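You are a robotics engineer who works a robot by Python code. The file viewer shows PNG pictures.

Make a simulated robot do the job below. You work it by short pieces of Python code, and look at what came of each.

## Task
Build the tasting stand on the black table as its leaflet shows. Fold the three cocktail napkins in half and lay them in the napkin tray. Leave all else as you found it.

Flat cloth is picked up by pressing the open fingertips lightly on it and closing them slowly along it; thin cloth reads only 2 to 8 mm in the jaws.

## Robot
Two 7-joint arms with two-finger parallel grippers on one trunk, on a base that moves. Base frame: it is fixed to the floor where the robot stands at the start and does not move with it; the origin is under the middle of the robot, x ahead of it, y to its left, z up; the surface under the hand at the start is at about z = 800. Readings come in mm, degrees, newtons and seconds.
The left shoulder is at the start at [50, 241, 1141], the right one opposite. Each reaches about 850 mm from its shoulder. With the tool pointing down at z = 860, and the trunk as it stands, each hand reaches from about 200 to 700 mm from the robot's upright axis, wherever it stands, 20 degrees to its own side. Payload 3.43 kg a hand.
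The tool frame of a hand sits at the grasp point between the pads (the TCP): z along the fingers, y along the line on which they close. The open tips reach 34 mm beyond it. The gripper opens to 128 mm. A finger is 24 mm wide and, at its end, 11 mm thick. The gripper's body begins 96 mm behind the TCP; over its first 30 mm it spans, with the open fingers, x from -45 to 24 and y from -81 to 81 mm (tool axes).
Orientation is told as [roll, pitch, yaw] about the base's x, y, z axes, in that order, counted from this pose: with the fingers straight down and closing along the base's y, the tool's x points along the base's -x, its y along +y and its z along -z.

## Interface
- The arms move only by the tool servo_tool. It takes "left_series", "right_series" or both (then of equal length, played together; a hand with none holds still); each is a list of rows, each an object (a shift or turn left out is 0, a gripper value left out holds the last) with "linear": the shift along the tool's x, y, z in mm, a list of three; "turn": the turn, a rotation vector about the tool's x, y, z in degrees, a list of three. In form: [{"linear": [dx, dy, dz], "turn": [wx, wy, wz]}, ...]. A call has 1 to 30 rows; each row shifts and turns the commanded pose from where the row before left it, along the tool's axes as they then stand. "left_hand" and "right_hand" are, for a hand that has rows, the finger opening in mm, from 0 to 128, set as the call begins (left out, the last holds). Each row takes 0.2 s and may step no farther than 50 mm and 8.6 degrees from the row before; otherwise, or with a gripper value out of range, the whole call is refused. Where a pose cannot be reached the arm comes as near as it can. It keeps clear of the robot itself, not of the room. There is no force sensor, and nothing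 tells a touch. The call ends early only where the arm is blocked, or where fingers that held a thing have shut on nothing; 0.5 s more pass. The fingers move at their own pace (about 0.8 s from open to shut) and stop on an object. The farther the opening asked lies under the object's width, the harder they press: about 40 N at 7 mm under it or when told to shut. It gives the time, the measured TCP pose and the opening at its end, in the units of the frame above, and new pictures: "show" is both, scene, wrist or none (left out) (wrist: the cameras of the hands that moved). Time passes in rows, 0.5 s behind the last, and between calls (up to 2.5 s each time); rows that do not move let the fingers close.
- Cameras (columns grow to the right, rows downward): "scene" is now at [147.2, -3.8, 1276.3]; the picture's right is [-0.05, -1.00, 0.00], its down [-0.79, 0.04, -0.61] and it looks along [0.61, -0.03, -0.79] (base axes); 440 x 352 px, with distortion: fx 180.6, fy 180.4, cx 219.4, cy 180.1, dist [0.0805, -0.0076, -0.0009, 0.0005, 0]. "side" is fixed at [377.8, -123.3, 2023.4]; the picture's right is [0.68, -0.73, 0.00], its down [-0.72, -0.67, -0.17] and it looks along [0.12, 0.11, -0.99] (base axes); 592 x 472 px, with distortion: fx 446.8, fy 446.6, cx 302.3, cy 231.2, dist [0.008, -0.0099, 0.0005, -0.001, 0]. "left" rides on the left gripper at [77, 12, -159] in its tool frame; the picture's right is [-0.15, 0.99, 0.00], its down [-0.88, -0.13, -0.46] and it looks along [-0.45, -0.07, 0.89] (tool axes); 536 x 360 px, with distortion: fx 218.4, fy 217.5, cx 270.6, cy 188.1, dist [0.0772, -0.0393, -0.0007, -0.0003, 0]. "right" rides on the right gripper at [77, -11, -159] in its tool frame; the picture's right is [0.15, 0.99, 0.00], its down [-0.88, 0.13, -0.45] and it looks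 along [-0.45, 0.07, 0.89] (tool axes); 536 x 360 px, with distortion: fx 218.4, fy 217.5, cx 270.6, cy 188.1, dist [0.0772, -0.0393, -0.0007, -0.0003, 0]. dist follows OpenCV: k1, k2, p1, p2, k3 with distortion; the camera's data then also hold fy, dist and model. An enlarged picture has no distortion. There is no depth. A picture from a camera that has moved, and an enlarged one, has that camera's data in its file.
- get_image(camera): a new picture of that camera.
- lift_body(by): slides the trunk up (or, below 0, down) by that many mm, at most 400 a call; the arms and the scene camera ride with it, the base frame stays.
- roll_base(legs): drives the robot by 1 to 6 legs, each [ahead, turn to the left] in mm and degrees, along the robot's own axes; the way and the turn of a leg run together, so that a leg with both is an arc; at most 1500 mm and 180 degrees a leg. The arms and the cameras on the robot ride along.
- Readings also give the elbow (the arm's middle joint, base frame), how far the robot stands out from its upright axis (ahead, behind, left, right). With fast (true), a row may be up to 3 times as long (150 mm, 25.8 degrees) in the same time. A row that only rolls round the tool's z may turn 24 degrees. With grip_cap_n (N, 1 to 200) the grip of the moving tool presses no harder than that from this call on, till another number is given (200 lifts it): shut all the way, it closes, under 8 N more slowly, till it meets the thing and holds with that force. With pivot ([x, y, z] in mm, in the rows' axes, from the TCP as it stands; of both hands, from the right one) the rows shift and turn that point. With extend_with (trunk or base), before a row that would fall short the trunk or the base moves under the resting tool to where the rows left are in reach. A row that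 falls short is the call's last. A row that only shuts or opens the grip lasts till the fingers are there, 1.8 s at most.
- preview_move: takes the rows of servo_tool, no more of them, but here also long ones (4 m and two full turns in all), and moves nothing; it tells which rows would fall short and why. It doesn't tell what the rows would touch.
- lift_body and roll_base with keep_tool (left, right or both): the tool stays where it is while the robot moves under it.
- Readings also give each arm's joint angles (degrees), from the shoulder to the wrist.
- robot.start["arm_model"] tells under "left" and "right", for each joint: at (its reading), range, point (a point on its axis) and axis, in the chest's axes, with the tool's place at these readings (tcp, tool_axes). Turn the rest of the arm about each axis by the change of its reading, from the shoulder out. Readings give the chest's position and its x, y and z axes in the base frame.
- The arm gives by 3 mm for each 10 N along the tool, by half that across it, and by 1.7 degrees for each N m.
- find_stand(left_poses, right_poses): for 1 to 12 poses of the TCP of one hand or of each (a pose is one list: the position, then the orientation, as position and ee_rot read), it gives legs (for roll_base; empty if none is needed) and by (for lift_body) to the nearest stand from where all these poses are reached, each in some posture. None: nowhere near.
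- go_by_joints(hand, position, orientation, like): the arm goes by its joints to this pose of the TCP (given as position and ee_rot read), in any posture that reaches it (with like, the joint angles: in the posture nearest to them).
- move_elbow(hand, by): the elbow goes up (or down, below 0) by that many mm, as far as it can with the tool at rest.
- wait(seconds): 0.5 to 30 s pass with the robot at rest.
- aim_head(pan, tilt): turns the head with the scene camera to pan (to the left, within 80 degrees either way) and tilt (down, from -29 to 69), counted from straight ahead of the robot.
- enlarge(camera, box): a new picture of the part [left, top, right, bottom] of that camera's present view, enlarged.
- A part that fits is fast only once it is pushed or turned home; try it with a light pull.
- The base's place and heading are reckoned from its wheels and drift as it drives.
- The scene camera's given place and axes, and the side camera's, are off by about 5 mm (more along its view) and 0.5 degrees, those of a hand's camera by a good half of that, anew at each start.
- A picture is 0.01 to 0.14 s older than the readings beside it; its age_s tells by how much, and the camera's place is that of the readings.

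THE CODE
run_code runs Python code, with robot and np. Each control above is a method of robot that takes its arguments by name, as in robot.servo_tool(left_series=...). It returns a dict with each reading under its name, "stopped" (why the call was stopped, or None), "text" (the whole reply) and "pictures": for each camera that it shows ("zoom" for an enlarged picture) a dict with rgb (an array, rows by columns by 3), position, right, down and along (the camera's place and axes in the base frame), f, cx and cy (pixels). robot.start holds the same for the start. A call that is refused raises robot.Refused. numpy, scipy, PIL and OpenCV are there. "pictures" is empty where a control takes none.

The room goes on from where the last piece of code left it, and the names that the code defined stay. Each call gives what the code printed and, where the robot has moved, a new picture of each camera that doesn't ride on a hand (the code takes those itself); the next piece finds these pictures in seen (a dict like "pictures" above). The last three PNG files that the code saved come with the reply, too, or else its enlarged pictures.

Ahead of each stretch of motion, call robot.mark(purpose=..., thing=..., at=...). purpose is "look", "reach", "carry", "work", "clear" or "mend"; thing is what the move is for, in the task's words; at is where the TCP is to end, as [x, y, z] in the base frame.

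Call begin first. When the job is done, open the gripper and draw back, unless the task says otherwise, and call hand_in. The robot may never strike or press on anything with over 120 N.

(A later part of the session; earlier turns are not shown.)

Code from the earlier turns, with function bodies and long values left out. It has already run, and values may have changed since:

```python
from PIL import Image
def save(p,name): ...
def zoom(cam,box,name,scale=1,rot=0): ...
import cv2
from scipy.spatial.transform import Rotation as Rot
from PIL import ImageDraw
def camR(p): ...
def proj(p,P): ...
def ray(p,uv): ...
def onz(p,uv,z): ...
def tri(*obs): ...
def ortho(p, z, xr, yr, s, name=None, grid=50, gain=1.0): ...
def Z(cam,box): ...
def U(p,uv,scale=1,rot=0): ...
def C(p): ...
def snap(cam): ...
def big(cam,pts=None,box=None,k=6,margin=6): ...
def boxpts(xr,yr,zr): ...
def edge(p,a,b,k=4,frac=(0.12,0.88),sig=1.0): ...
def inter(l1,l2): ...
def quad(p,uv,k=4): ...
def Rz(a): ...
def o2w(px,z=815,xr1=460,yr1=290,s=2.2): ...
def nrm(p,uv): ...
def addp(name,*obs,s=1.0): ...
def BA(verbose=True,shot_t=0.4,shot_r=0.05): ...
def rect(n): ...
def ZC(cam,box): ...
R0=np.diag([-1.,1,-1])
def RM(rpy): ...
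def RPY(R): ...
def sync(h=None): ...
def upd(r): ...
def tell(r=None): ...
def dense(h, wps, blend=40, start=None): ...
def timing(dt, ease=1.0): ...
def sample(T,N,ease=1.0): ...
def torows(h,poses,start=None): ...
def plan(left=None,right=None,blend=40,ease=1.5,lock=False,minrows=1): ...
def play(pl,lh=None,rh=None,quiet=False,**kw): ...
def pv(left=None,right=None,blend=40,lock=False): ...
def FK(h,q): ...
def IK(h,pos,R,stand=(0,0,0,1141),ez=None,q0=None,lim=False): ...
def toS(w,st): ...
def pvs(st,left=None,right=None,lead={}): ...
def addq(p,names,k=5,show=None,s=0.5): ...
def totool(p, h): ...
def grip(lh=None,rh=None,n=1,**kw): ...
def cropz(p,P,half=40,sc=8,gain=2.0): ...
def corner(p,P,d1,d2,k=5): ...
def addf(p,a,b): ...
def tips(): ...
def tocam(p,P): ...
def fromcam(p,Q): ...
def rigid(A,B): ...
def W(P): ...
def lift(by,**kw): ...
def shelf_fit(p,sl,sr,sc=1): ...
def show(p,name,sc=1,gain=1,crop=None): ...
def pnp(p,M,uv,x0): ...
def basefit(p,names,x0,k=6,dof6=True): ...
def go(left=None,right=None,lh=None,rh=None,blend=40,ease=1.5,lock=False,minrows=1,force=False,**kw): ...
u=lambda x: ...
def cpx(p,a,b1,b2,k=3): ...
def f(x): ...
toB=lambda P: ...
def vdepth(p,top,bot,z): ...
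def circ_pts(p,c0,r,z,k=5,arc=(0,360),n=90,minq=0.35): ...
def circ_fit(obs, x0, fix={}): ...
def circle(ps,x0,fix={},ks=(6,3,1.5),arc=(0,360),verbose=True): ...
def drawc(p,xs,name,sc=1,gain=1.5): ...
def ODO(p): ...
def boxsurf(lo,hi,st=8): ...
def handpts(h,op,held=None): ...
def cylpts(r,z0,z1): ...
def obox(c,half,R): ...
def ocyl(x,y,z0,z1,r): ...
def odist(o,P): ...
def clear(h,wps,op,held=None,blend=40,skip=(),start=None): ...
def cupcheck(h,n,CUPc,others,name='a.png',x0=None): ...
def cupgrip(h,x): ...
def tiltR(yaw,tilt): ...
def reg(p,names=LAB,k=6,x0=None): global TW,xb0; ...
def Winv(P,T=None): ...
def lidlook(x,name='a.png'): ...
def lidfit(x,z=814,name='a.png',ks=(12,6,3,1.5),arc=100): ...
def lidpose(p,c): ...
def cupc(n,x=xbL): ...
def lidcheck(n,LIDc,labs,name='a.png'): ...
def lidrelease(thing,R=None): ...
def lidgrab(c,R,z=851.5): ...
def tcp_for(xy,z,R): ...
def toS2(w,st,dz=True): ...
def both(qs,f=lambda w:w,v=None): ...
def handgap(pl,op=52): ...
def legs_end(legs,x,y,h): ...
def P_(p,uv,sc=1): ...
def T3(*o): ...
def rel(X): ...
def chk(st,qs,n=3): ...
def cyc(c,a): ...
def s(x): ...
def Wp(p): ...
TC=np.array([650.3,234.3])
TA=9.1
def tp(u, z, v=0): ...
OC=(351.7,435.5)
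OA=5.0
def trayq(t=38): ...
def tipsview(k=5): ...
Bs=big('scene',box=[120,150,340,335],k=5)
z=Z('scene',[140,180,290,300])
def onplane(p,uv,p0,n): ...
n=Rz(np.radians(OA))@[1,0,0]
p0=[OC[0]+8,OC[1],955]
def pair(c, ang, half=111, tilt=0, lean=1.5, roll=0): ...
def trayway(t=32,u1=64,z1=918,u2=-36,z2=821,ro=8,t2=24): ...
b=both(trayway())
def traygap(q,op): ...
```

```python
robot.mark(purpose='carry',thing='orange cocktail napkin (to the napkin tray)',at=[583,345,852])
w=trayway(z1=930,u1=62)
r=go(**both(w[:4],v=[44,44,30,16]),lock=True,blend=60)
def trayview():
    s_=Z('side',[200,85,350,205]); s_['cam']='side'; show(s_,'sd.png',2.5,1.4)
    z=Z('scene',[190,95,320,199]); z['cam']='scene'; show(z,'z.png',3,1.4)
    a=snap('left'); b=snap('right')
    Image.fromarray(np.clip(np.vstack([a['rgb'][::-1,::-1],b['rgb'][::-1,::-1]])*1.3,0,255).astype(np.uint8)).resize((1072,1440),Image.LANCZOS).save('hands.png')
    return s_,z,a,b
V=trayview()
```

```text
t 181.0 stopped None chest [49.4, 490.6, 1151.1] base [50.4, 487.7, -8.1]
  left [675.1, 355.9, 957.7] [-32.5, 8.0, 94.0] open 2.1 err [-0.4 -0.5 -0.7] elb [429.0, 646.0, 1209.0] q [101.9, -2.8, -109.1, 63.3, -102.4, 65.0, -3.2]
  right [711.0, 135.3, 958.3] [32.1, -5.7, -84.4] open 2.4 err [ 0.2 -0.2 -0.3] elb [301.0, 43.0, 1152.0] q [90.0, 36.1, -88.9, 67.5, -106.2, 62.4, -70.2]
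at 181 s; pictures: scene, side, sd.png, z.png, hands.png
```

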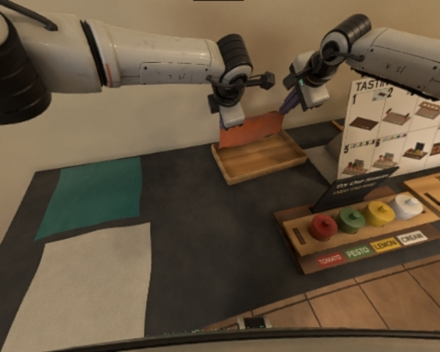

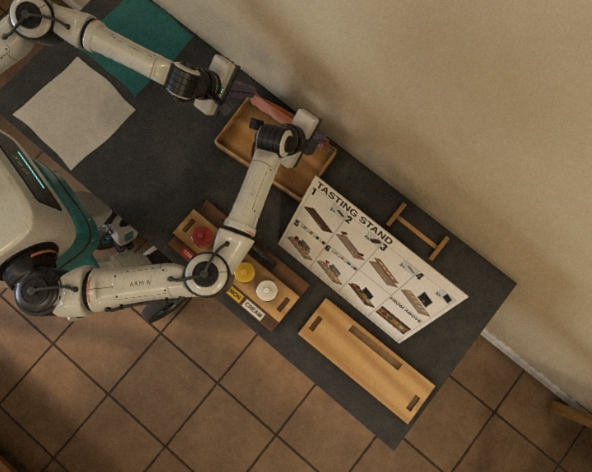

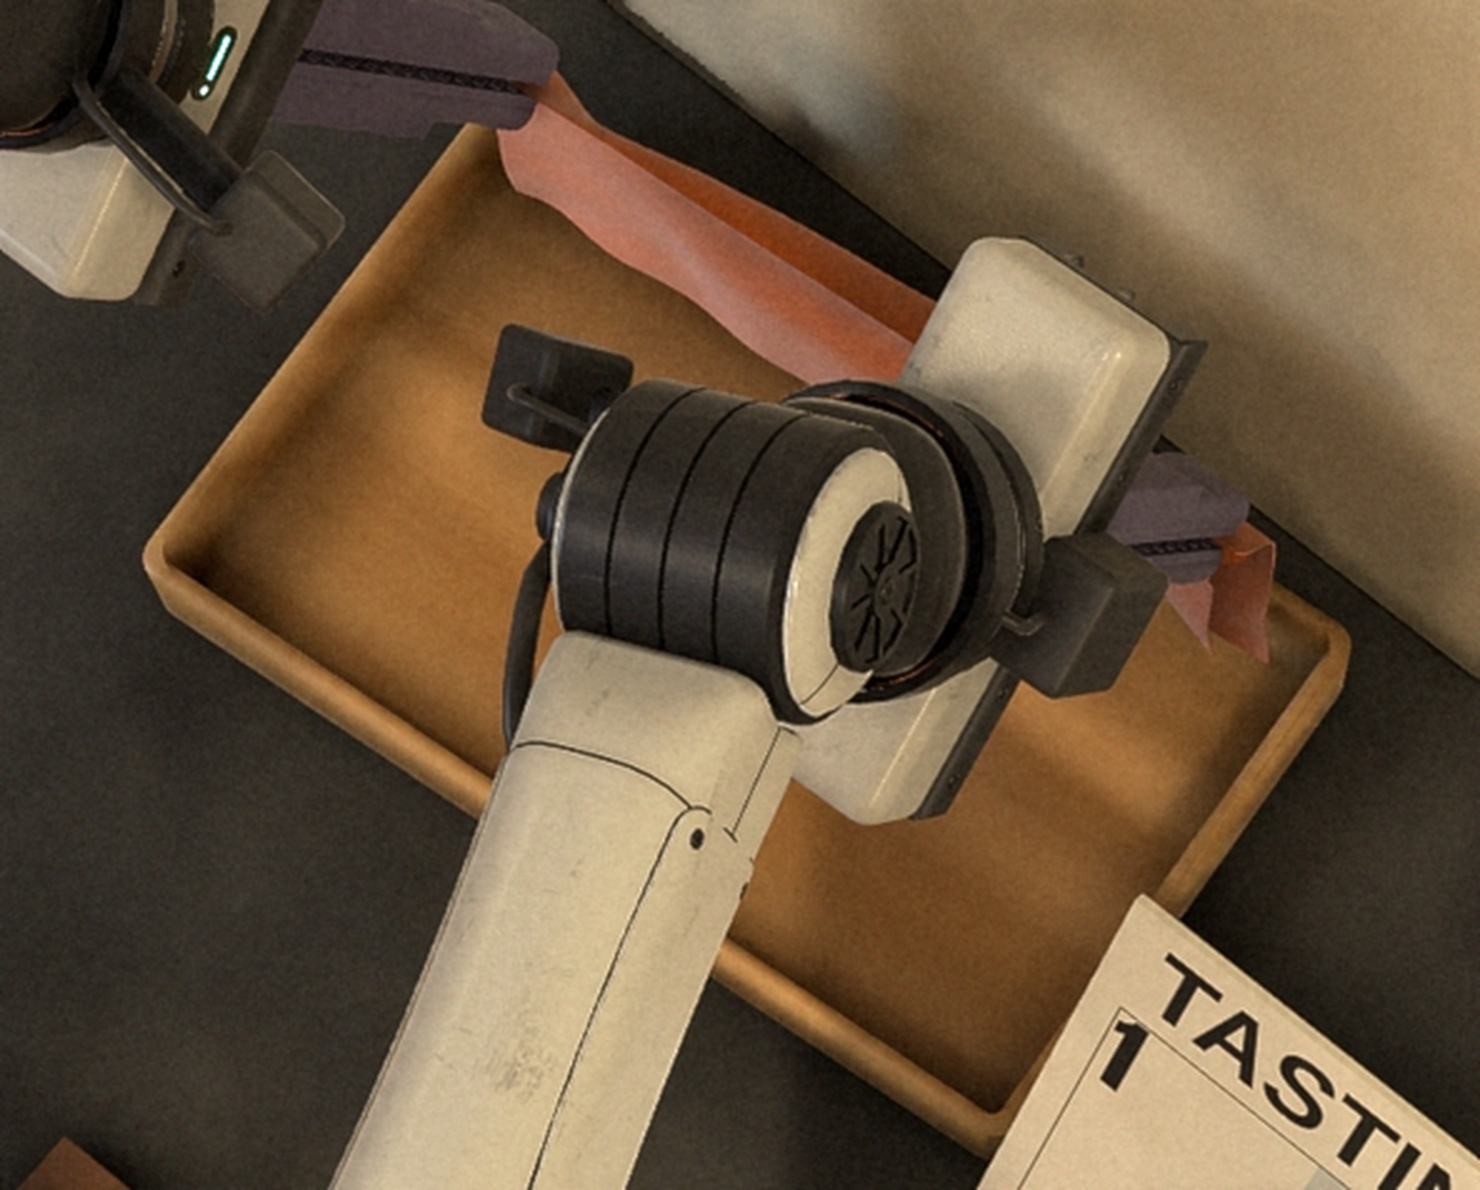

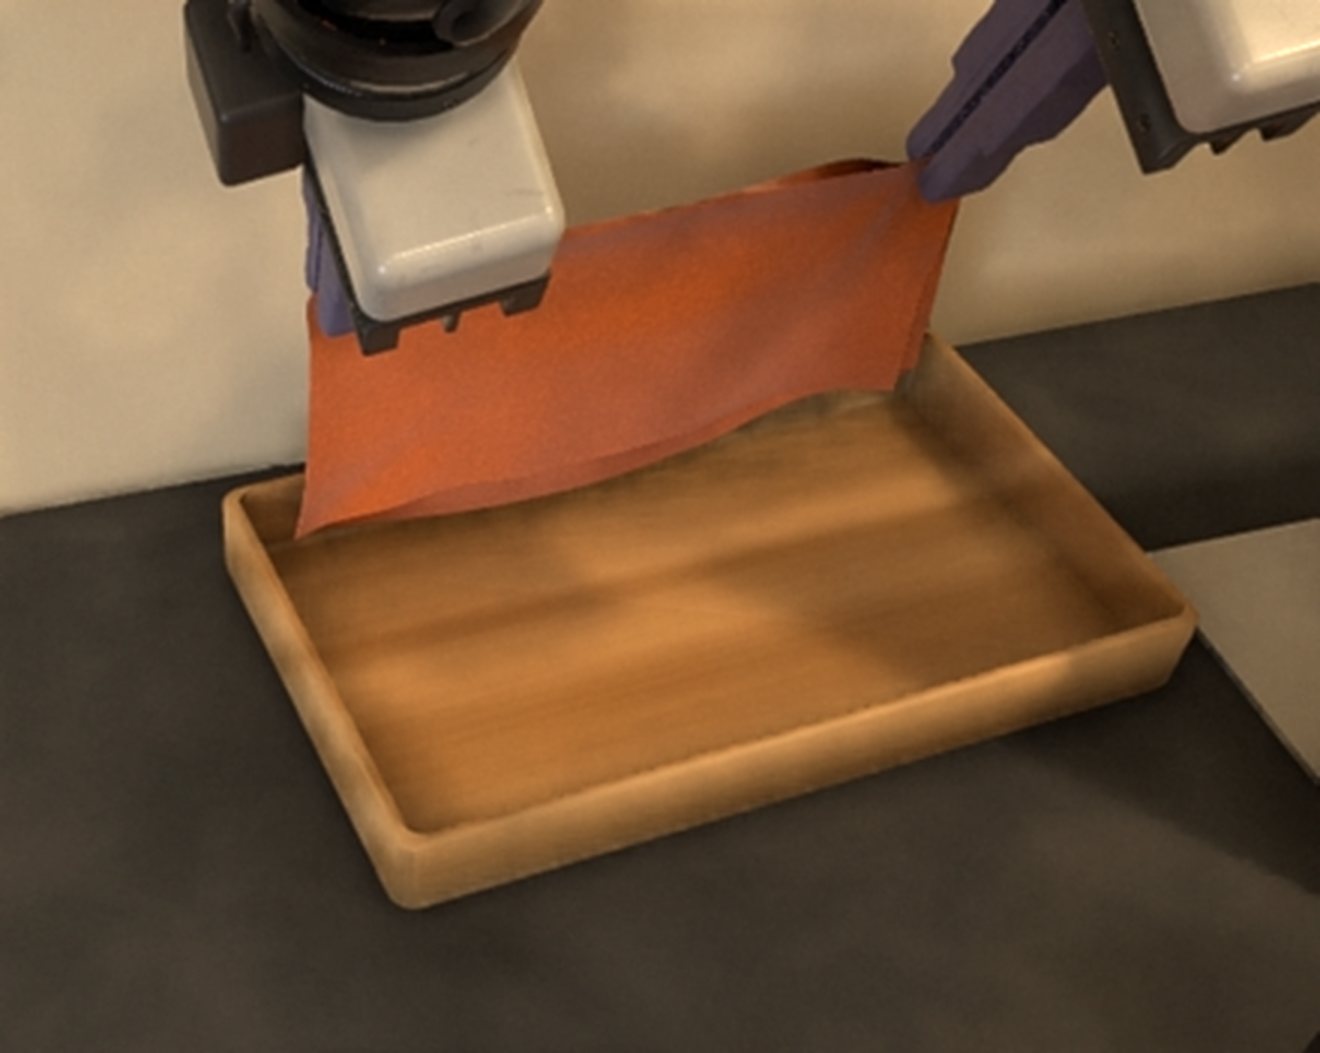

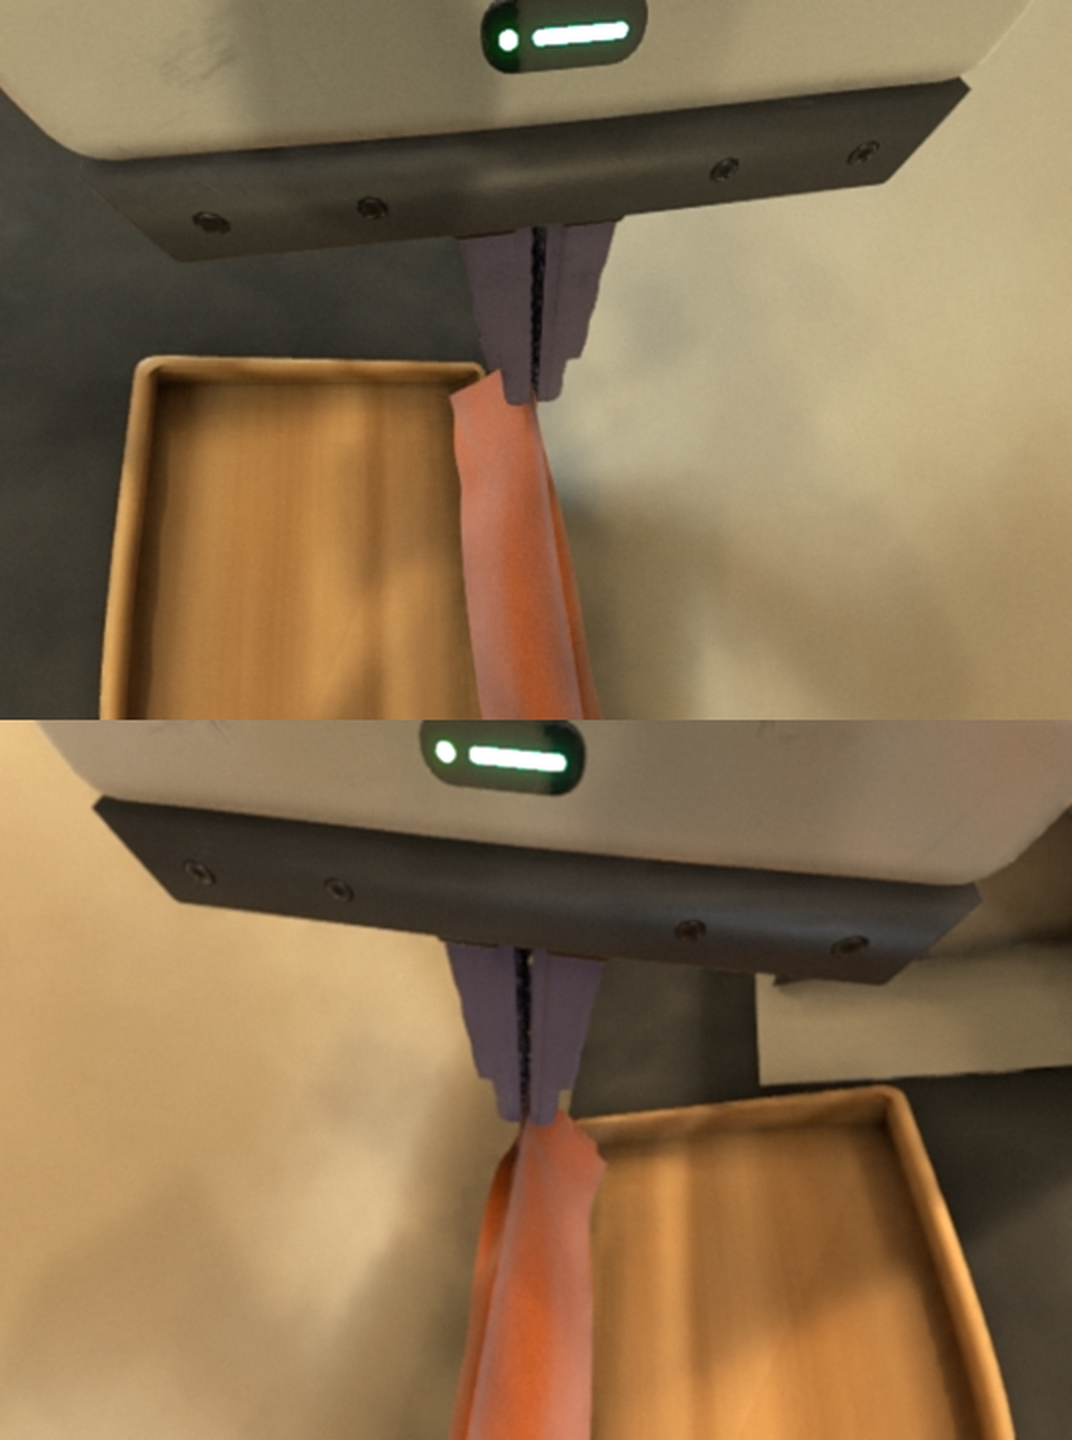

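```python
s_,z,a,b_=V
def TL(X): return np.r_[(Rz(np.radians(TA)).T@(np.array(X)-np.r_[TC,0]))].round(1)
X,e=tri((C(z),P_(z,(297,538),3)),(C(a),P_(a,(450,395),2))); print('left',TL(X),e)
X,e=tri((C(z),P_(z,(892,389),3)),(ODO(s_),P_(s_,(1212,654),2.5))); print('right near',TL(X),e)
X,e=tri((C(z),P_(z,(920,366),3)),(ODO(s_),P_(s_,(1268,660),2.5))); print('right far',TL(X),e)
X,e=tri((C(z),P_(z,(892,389),3)),(C(b_),P_(b_,(606,1164-720),2))); print('right near',TL(X),e)
for uv in[(500,503),(600,478),(700,440),(800,398)]: print(TL(onplane(C(z),P_(z,uv,3),tp(64,900),Rz(np.radians(TA))@[1,0,0])))
```

```text
left [ 65.  126.4 831.7] [0.6, 0.6]
right near [  62.1 -117.1  835.7] [1.4, 1.4]
right far [  68.1 -131.8  838.8] [1.9, 1.9]
right near [  60.6 -117.3  835.6] [0.2, 0.2]
[ 64.   45.6 824.3]
[ 64.    4.3 824.2]
[ 64.  -36.9 830.8]
[ 64.  -78.1 839.3]
at 181 s; pictures: none, as the robot has not moved
```

```python
def layway(L=100,fl=808,u1=63,u2=-35,z2=821,ro=8,v=2):
    return [pair(tp(u1,fl+L+3,v),TA,tilt=32,roll=ro),pair(tp(u1-24,fl+L-16,v),TA,tilt=30,roll=ro),pair(tp(u2,z2,v),TA,tilt=24,roll=ro)]
r=go(**both(layway(),v=[12,14,16]),lock=True,blend=8)
V=trayview()
```

```text
t 184.2 stopped None chest [49.2, 490.6, 1150.3] base [50.4, 487.8, -8.1]
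  left [582.9, 343.6, 851.2] [-24.3, 8.8, 95.1] open 2.1 err [-0.6 -0.1 -0.4] elb [433.0, 645.0, 1169.0] q [95.0, -2.9, -113.2, 75.8, -106.3, 62.3, 12.3]
  right [618.8, 122.4, 852.1] [24.1, -5.7, -83.6] open 2.4 err [-0.  -0.4  0.2] elb [256.0, 2.0, 1123.0] q [83.5, 47.1, -95.5, 85.0, -110.3, 60.1, -61.4]
at 184 s; pictures: scene, side, sd.png, z.png, hands.png
```

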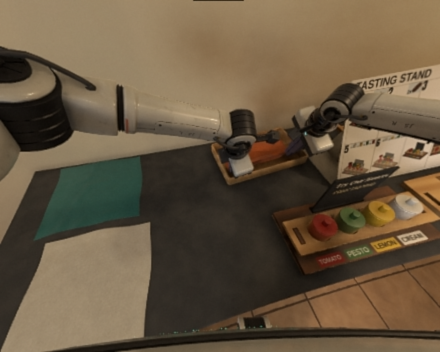

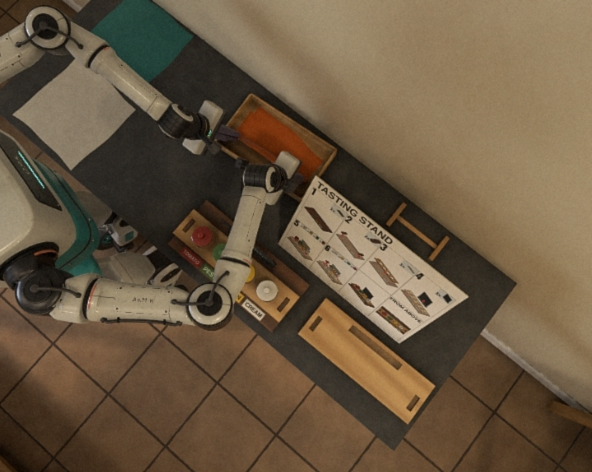

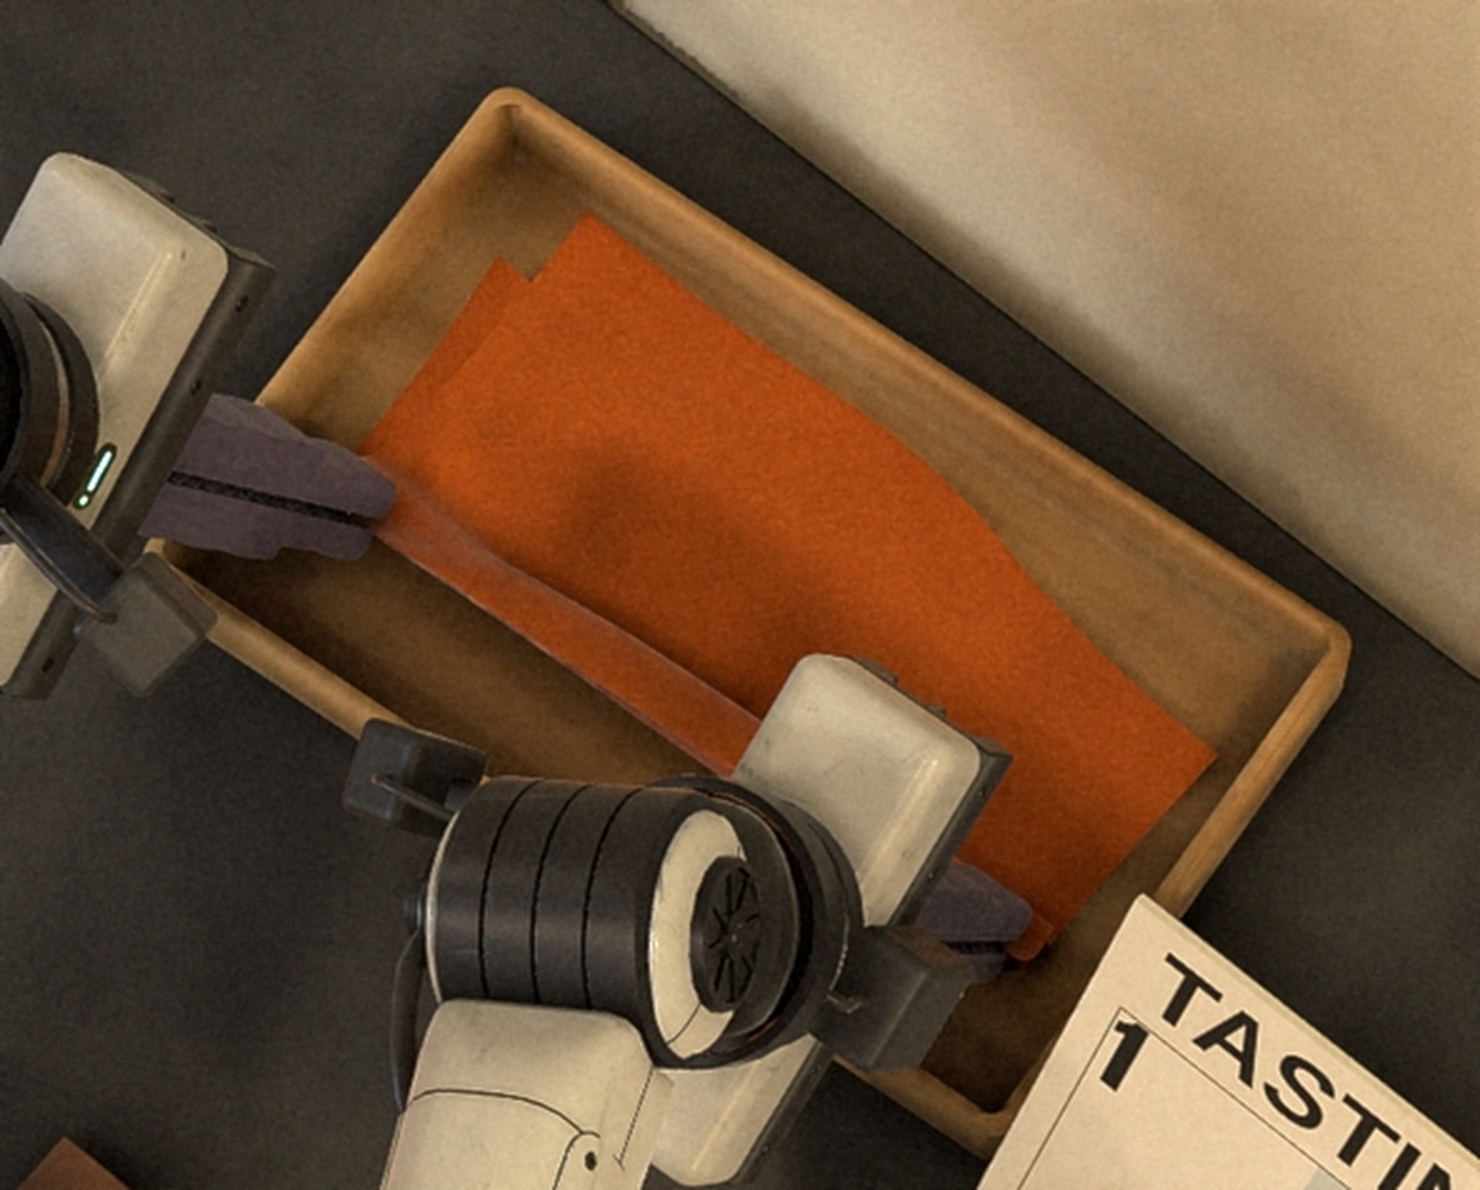

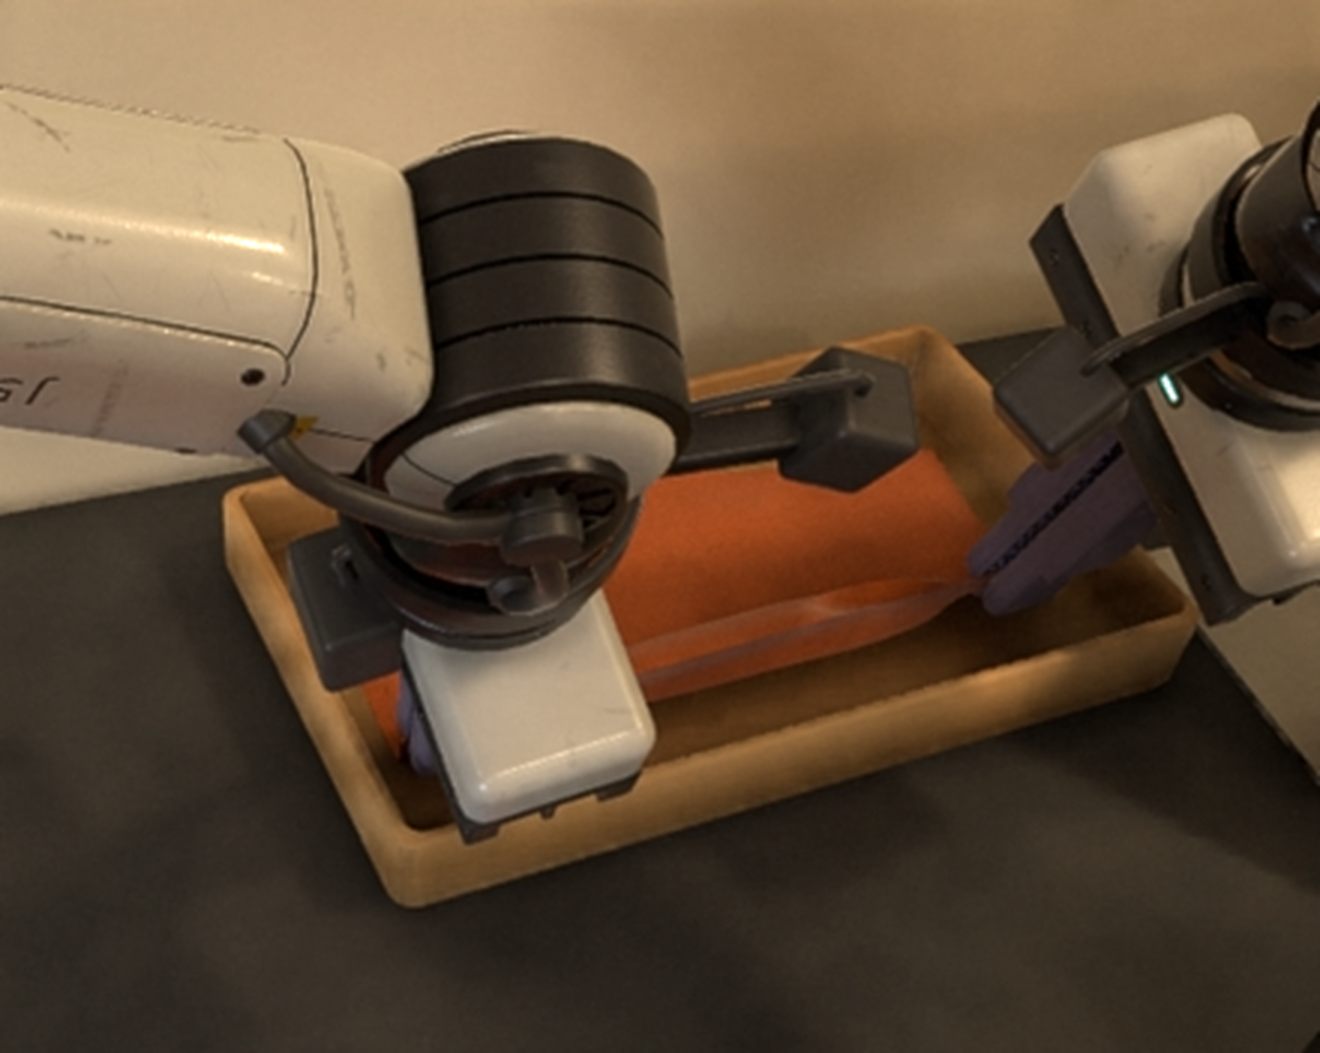

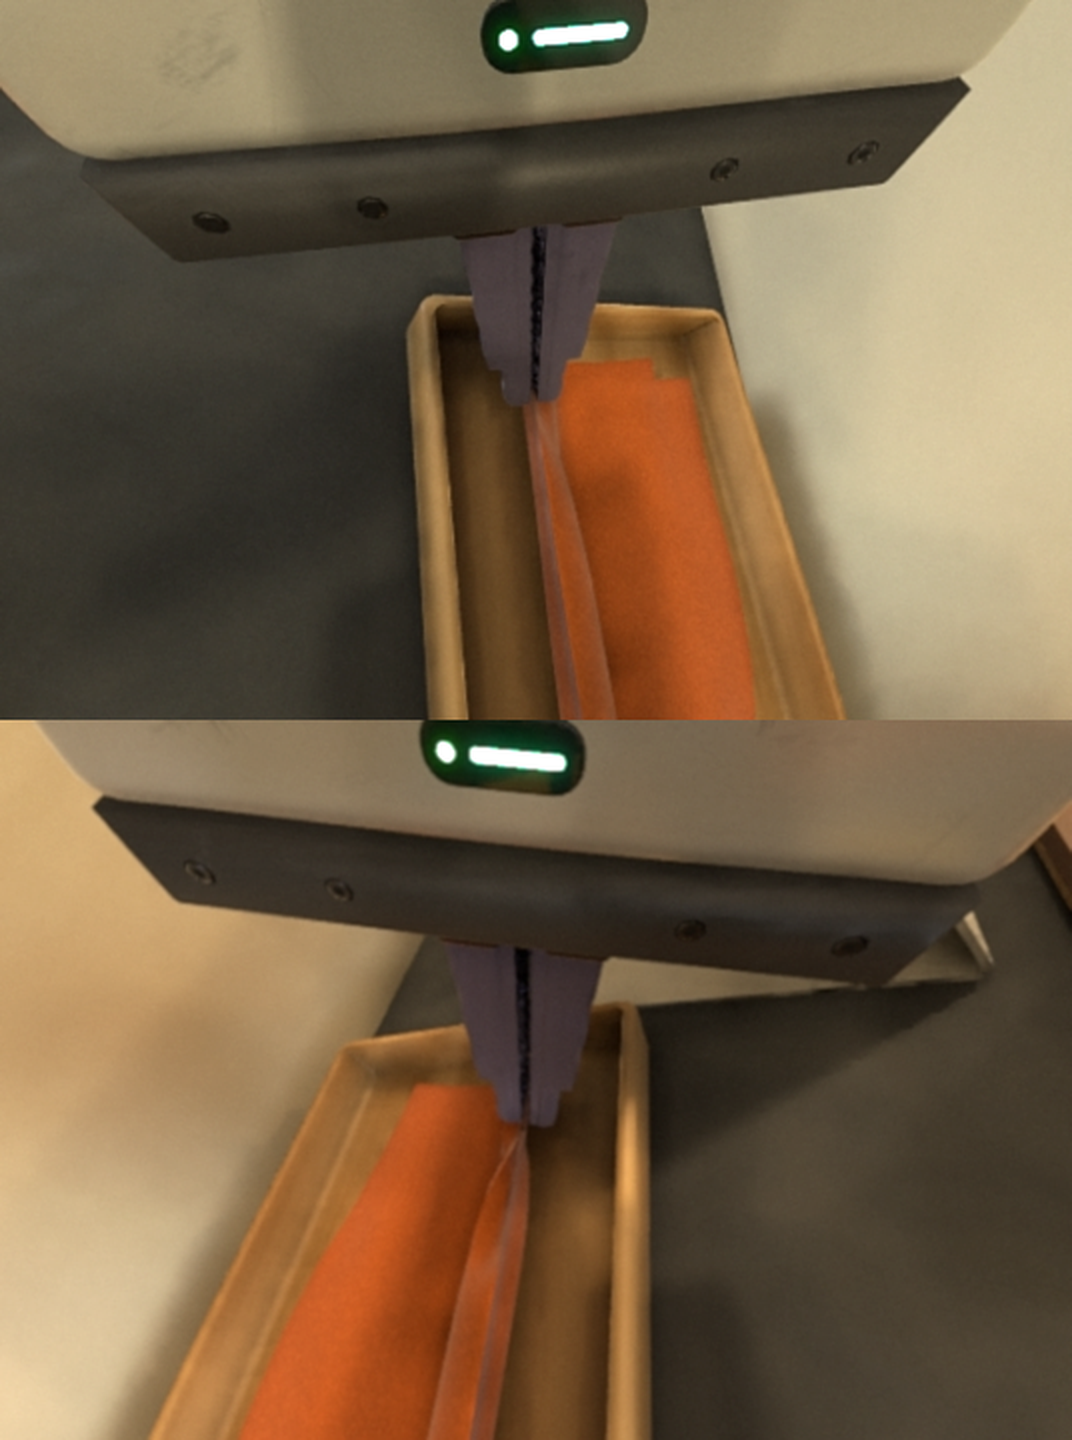

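```python
robot.mark(purpose='clear',thing='orange cocktail napkin',at=[500,400,960])
grip(lh=17,rh=17)
qs=[pair(tp(-50,852,4),TA,tilt=24,roll=8),pair([520,300,925],7,tilt=14,roll=4)]
b=both(qs,v=[16,40])
for h in b: clear(h,b[h],17,skip=('table',))
r=go(**b,lock=True,blend=15)
V=trayview()
```

```text
t 189.3 stopped None chest [49.4, 490.6, 1150.3] base [50.4, 487.7, -8.1]
  left [582.9, 343.6, 851.2] [-24.3, 8.8, 95.1] open 17.1 err [-0.6 -0.1 -0.4] elb [433.0, 645.0, 1169.0] q [95.0, -2.9, -113.2, 75.8, -106.3, 62.3, 12.3]
  right [618.8, 122.4, 852.1] [24.1, -5.7, -83.6] open 17.4 err [-0.  -0.4  0.2] elb [256.0, 2.0, 1123.0] q [83.5, 47.2, -95.5, 85.0, -110.2, 60.1, -61.5]
left clearance {'tray': (-20.0, 0.05)}
right clearance {'leaflet': (27.9, 0.0), 'tray': (-20.0, 0.1)}
t 191.2 stopped None chest [49.3, 490.5, 1151.1] base [50.4, 487.7, -8.1]
  left [497.0, 412.4, 958.1] [-14.2, 5.5, 95.7] open 17.1 err [-0.9 -0.   0.3] elb [430.0, 724.0, 1243.0] q [108.2, 11.6, -103.4, 99.6, -89.1, 75.1, 12.3]
  right [524.6, 190.0, 958.0] [14.1, -2.4, -83.4] open 17.4 err [-0.6 -0.3  0. ] elb [244.0, -8.0, 1169.0] q [94.8, 50.2, -89.7, 104.1, -96.8, 83.7, -50.7]
at 191 s; pictures: scene, side, sd.png, z.png, hands.png
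```

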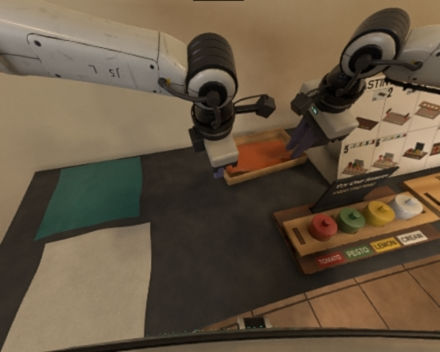

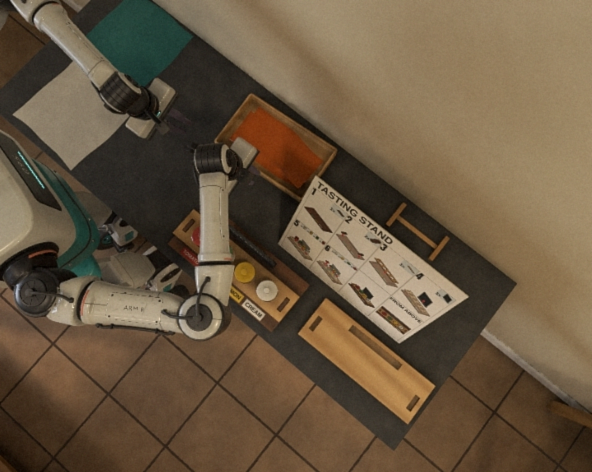

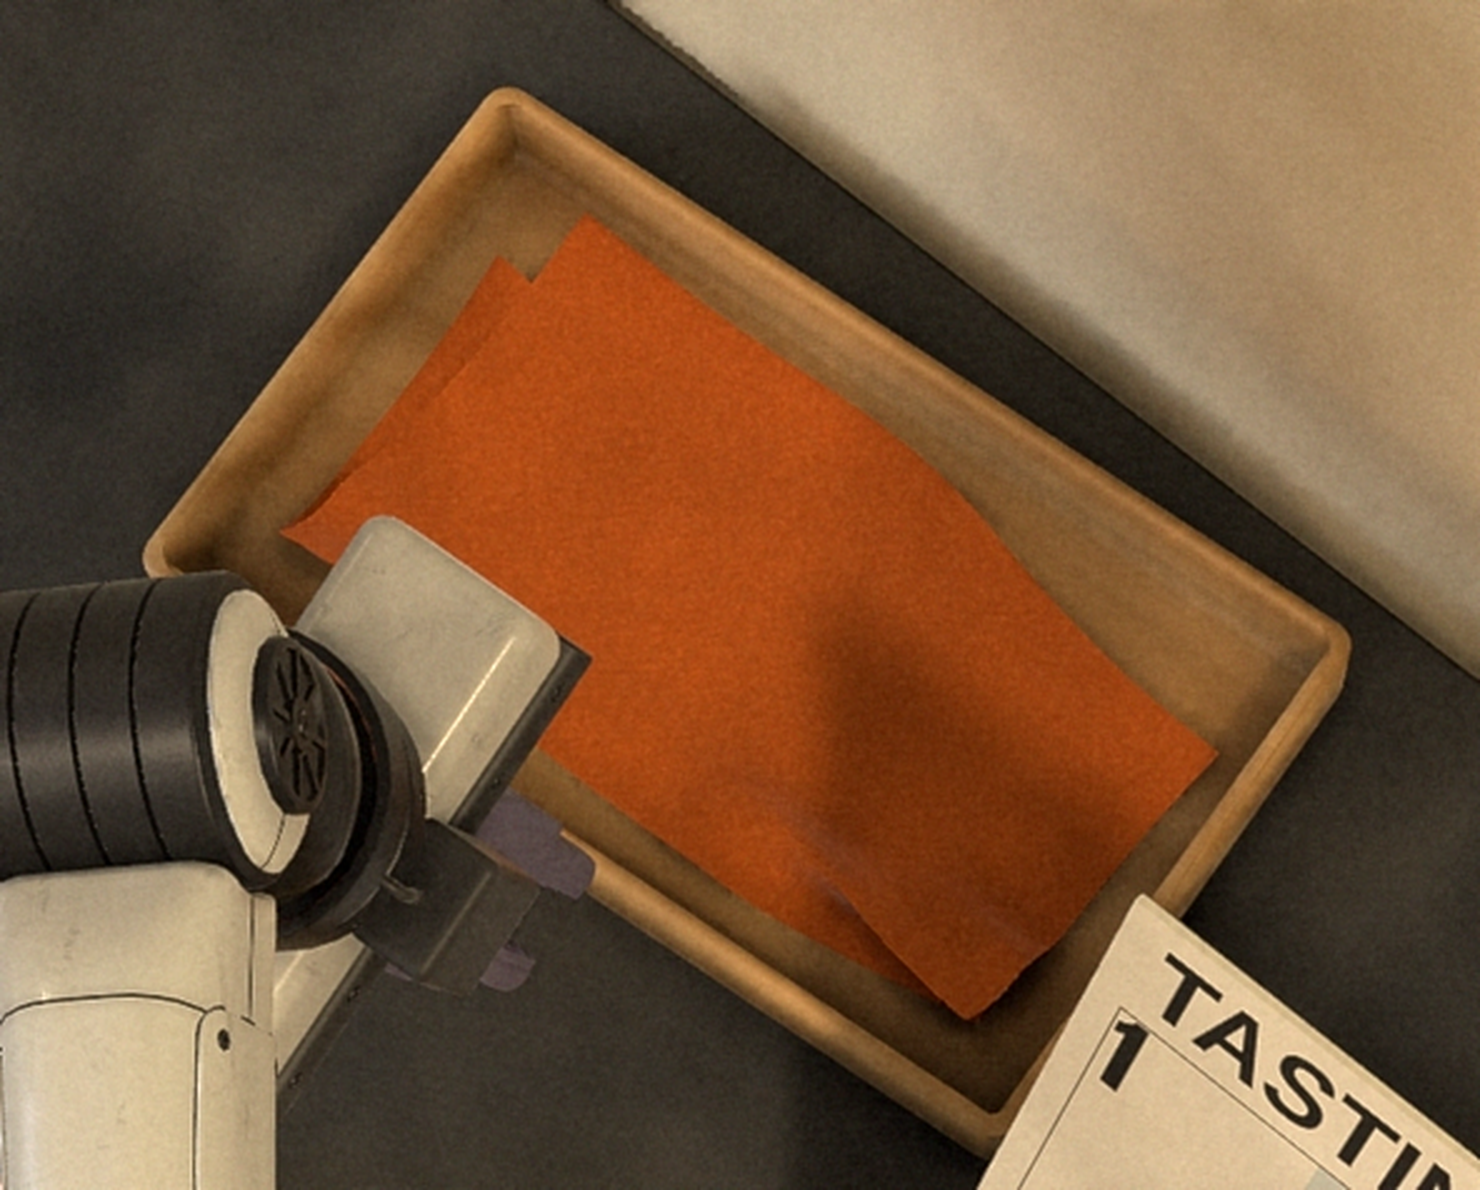

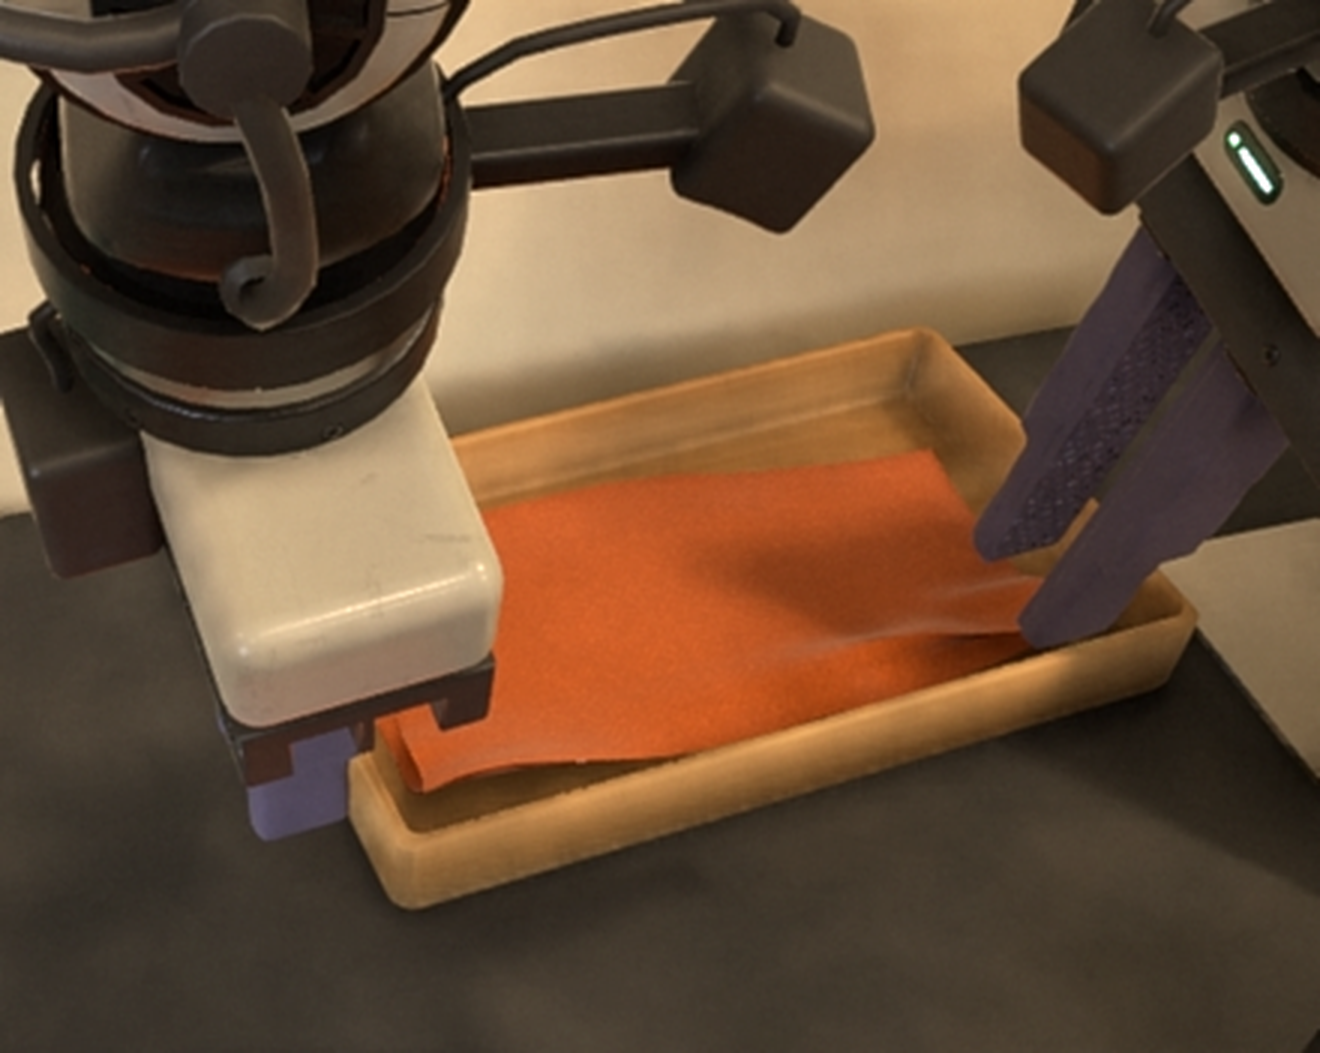

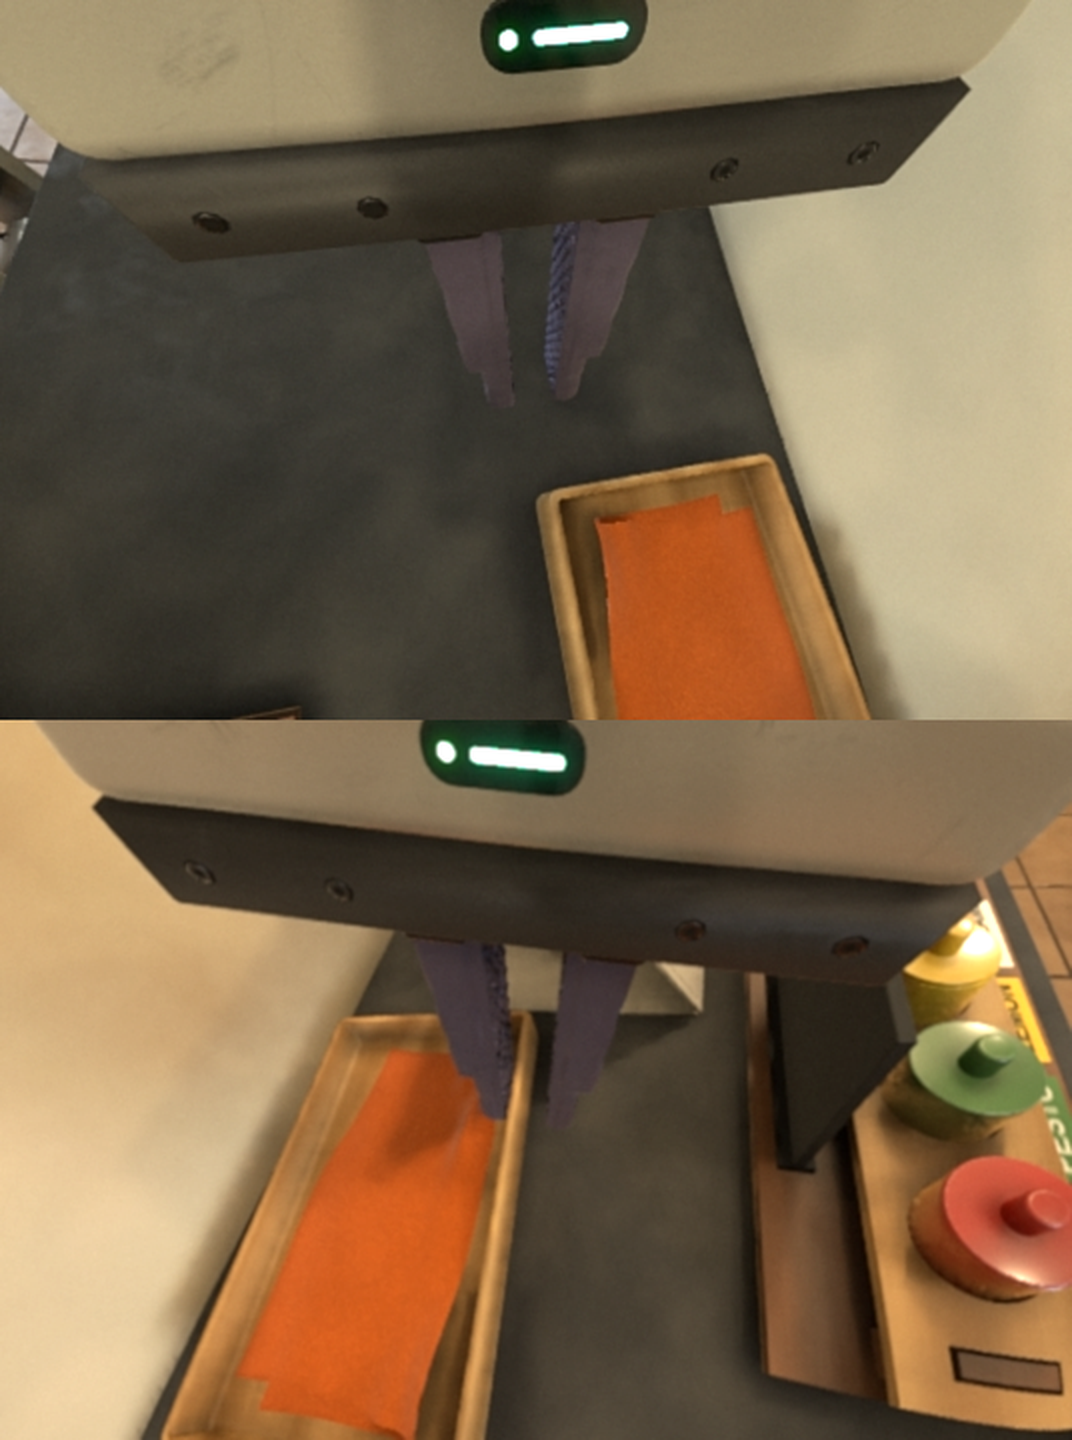

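```python
def trayortho(p,name,z=811,s=4.5,gain=1.4):
    W=int(320*s);H=int(200*s)
    v=160-np.arange(W)/s; u=100-np.arange(H)/s; Vv,Uu=np.meshgrid(v,u)
    P=np.stack([Uu.ravel(),Vv.ravel(),np.zeros(Uu.size)],1)@Rz(np.radians(TA)).T+np.r_[TC,z]
    uv=proj(p,P).astype(np.float32)
    im=cv2.remap(np.asarray(p['rgb']).astype(np.uint8),uv[:,0].reshape(H,W),uv[:,1].reshape(H,W),cv2.INTER_CUBIC)
    im=Image.fromarray(np.clip(im*gain,0,255).astype(np.uint8)); d=ImageDraw.Draw(im,'RGBA')
    for x in range(-80,100,20): d.line([(0,(100-x)*s),(W,(100-x)*s)],fill=(0,255,255,60)); d.text((2,(100-x)*s),str(x),fill=(0,255,255,255))
    for y in range(-140,160,20): d.line([((160-y)*s,0),((160-y)*s,H)],fill=(0,255,255,60)); d.text(((160-y)*s+2,2),str(y),fill=(0,255,255,255))
    im.save(name)
tb=boxpts((540,770),(70,400),(802,840))
Sd=big('side',pts=tb,k=6); trayortho(ODO(Sd),'o1.png')
Rt=big('right',pts=tb,k=5); trayortho(C(Rt),'o2.png',gain=1.2)
z=Z('scene',[240,130,314,189]); z['cam']='scene'; show(z,'z.png',3,1.4)
```

```text
at 191 s; pictures: o1.png, o2.png, z.png
```

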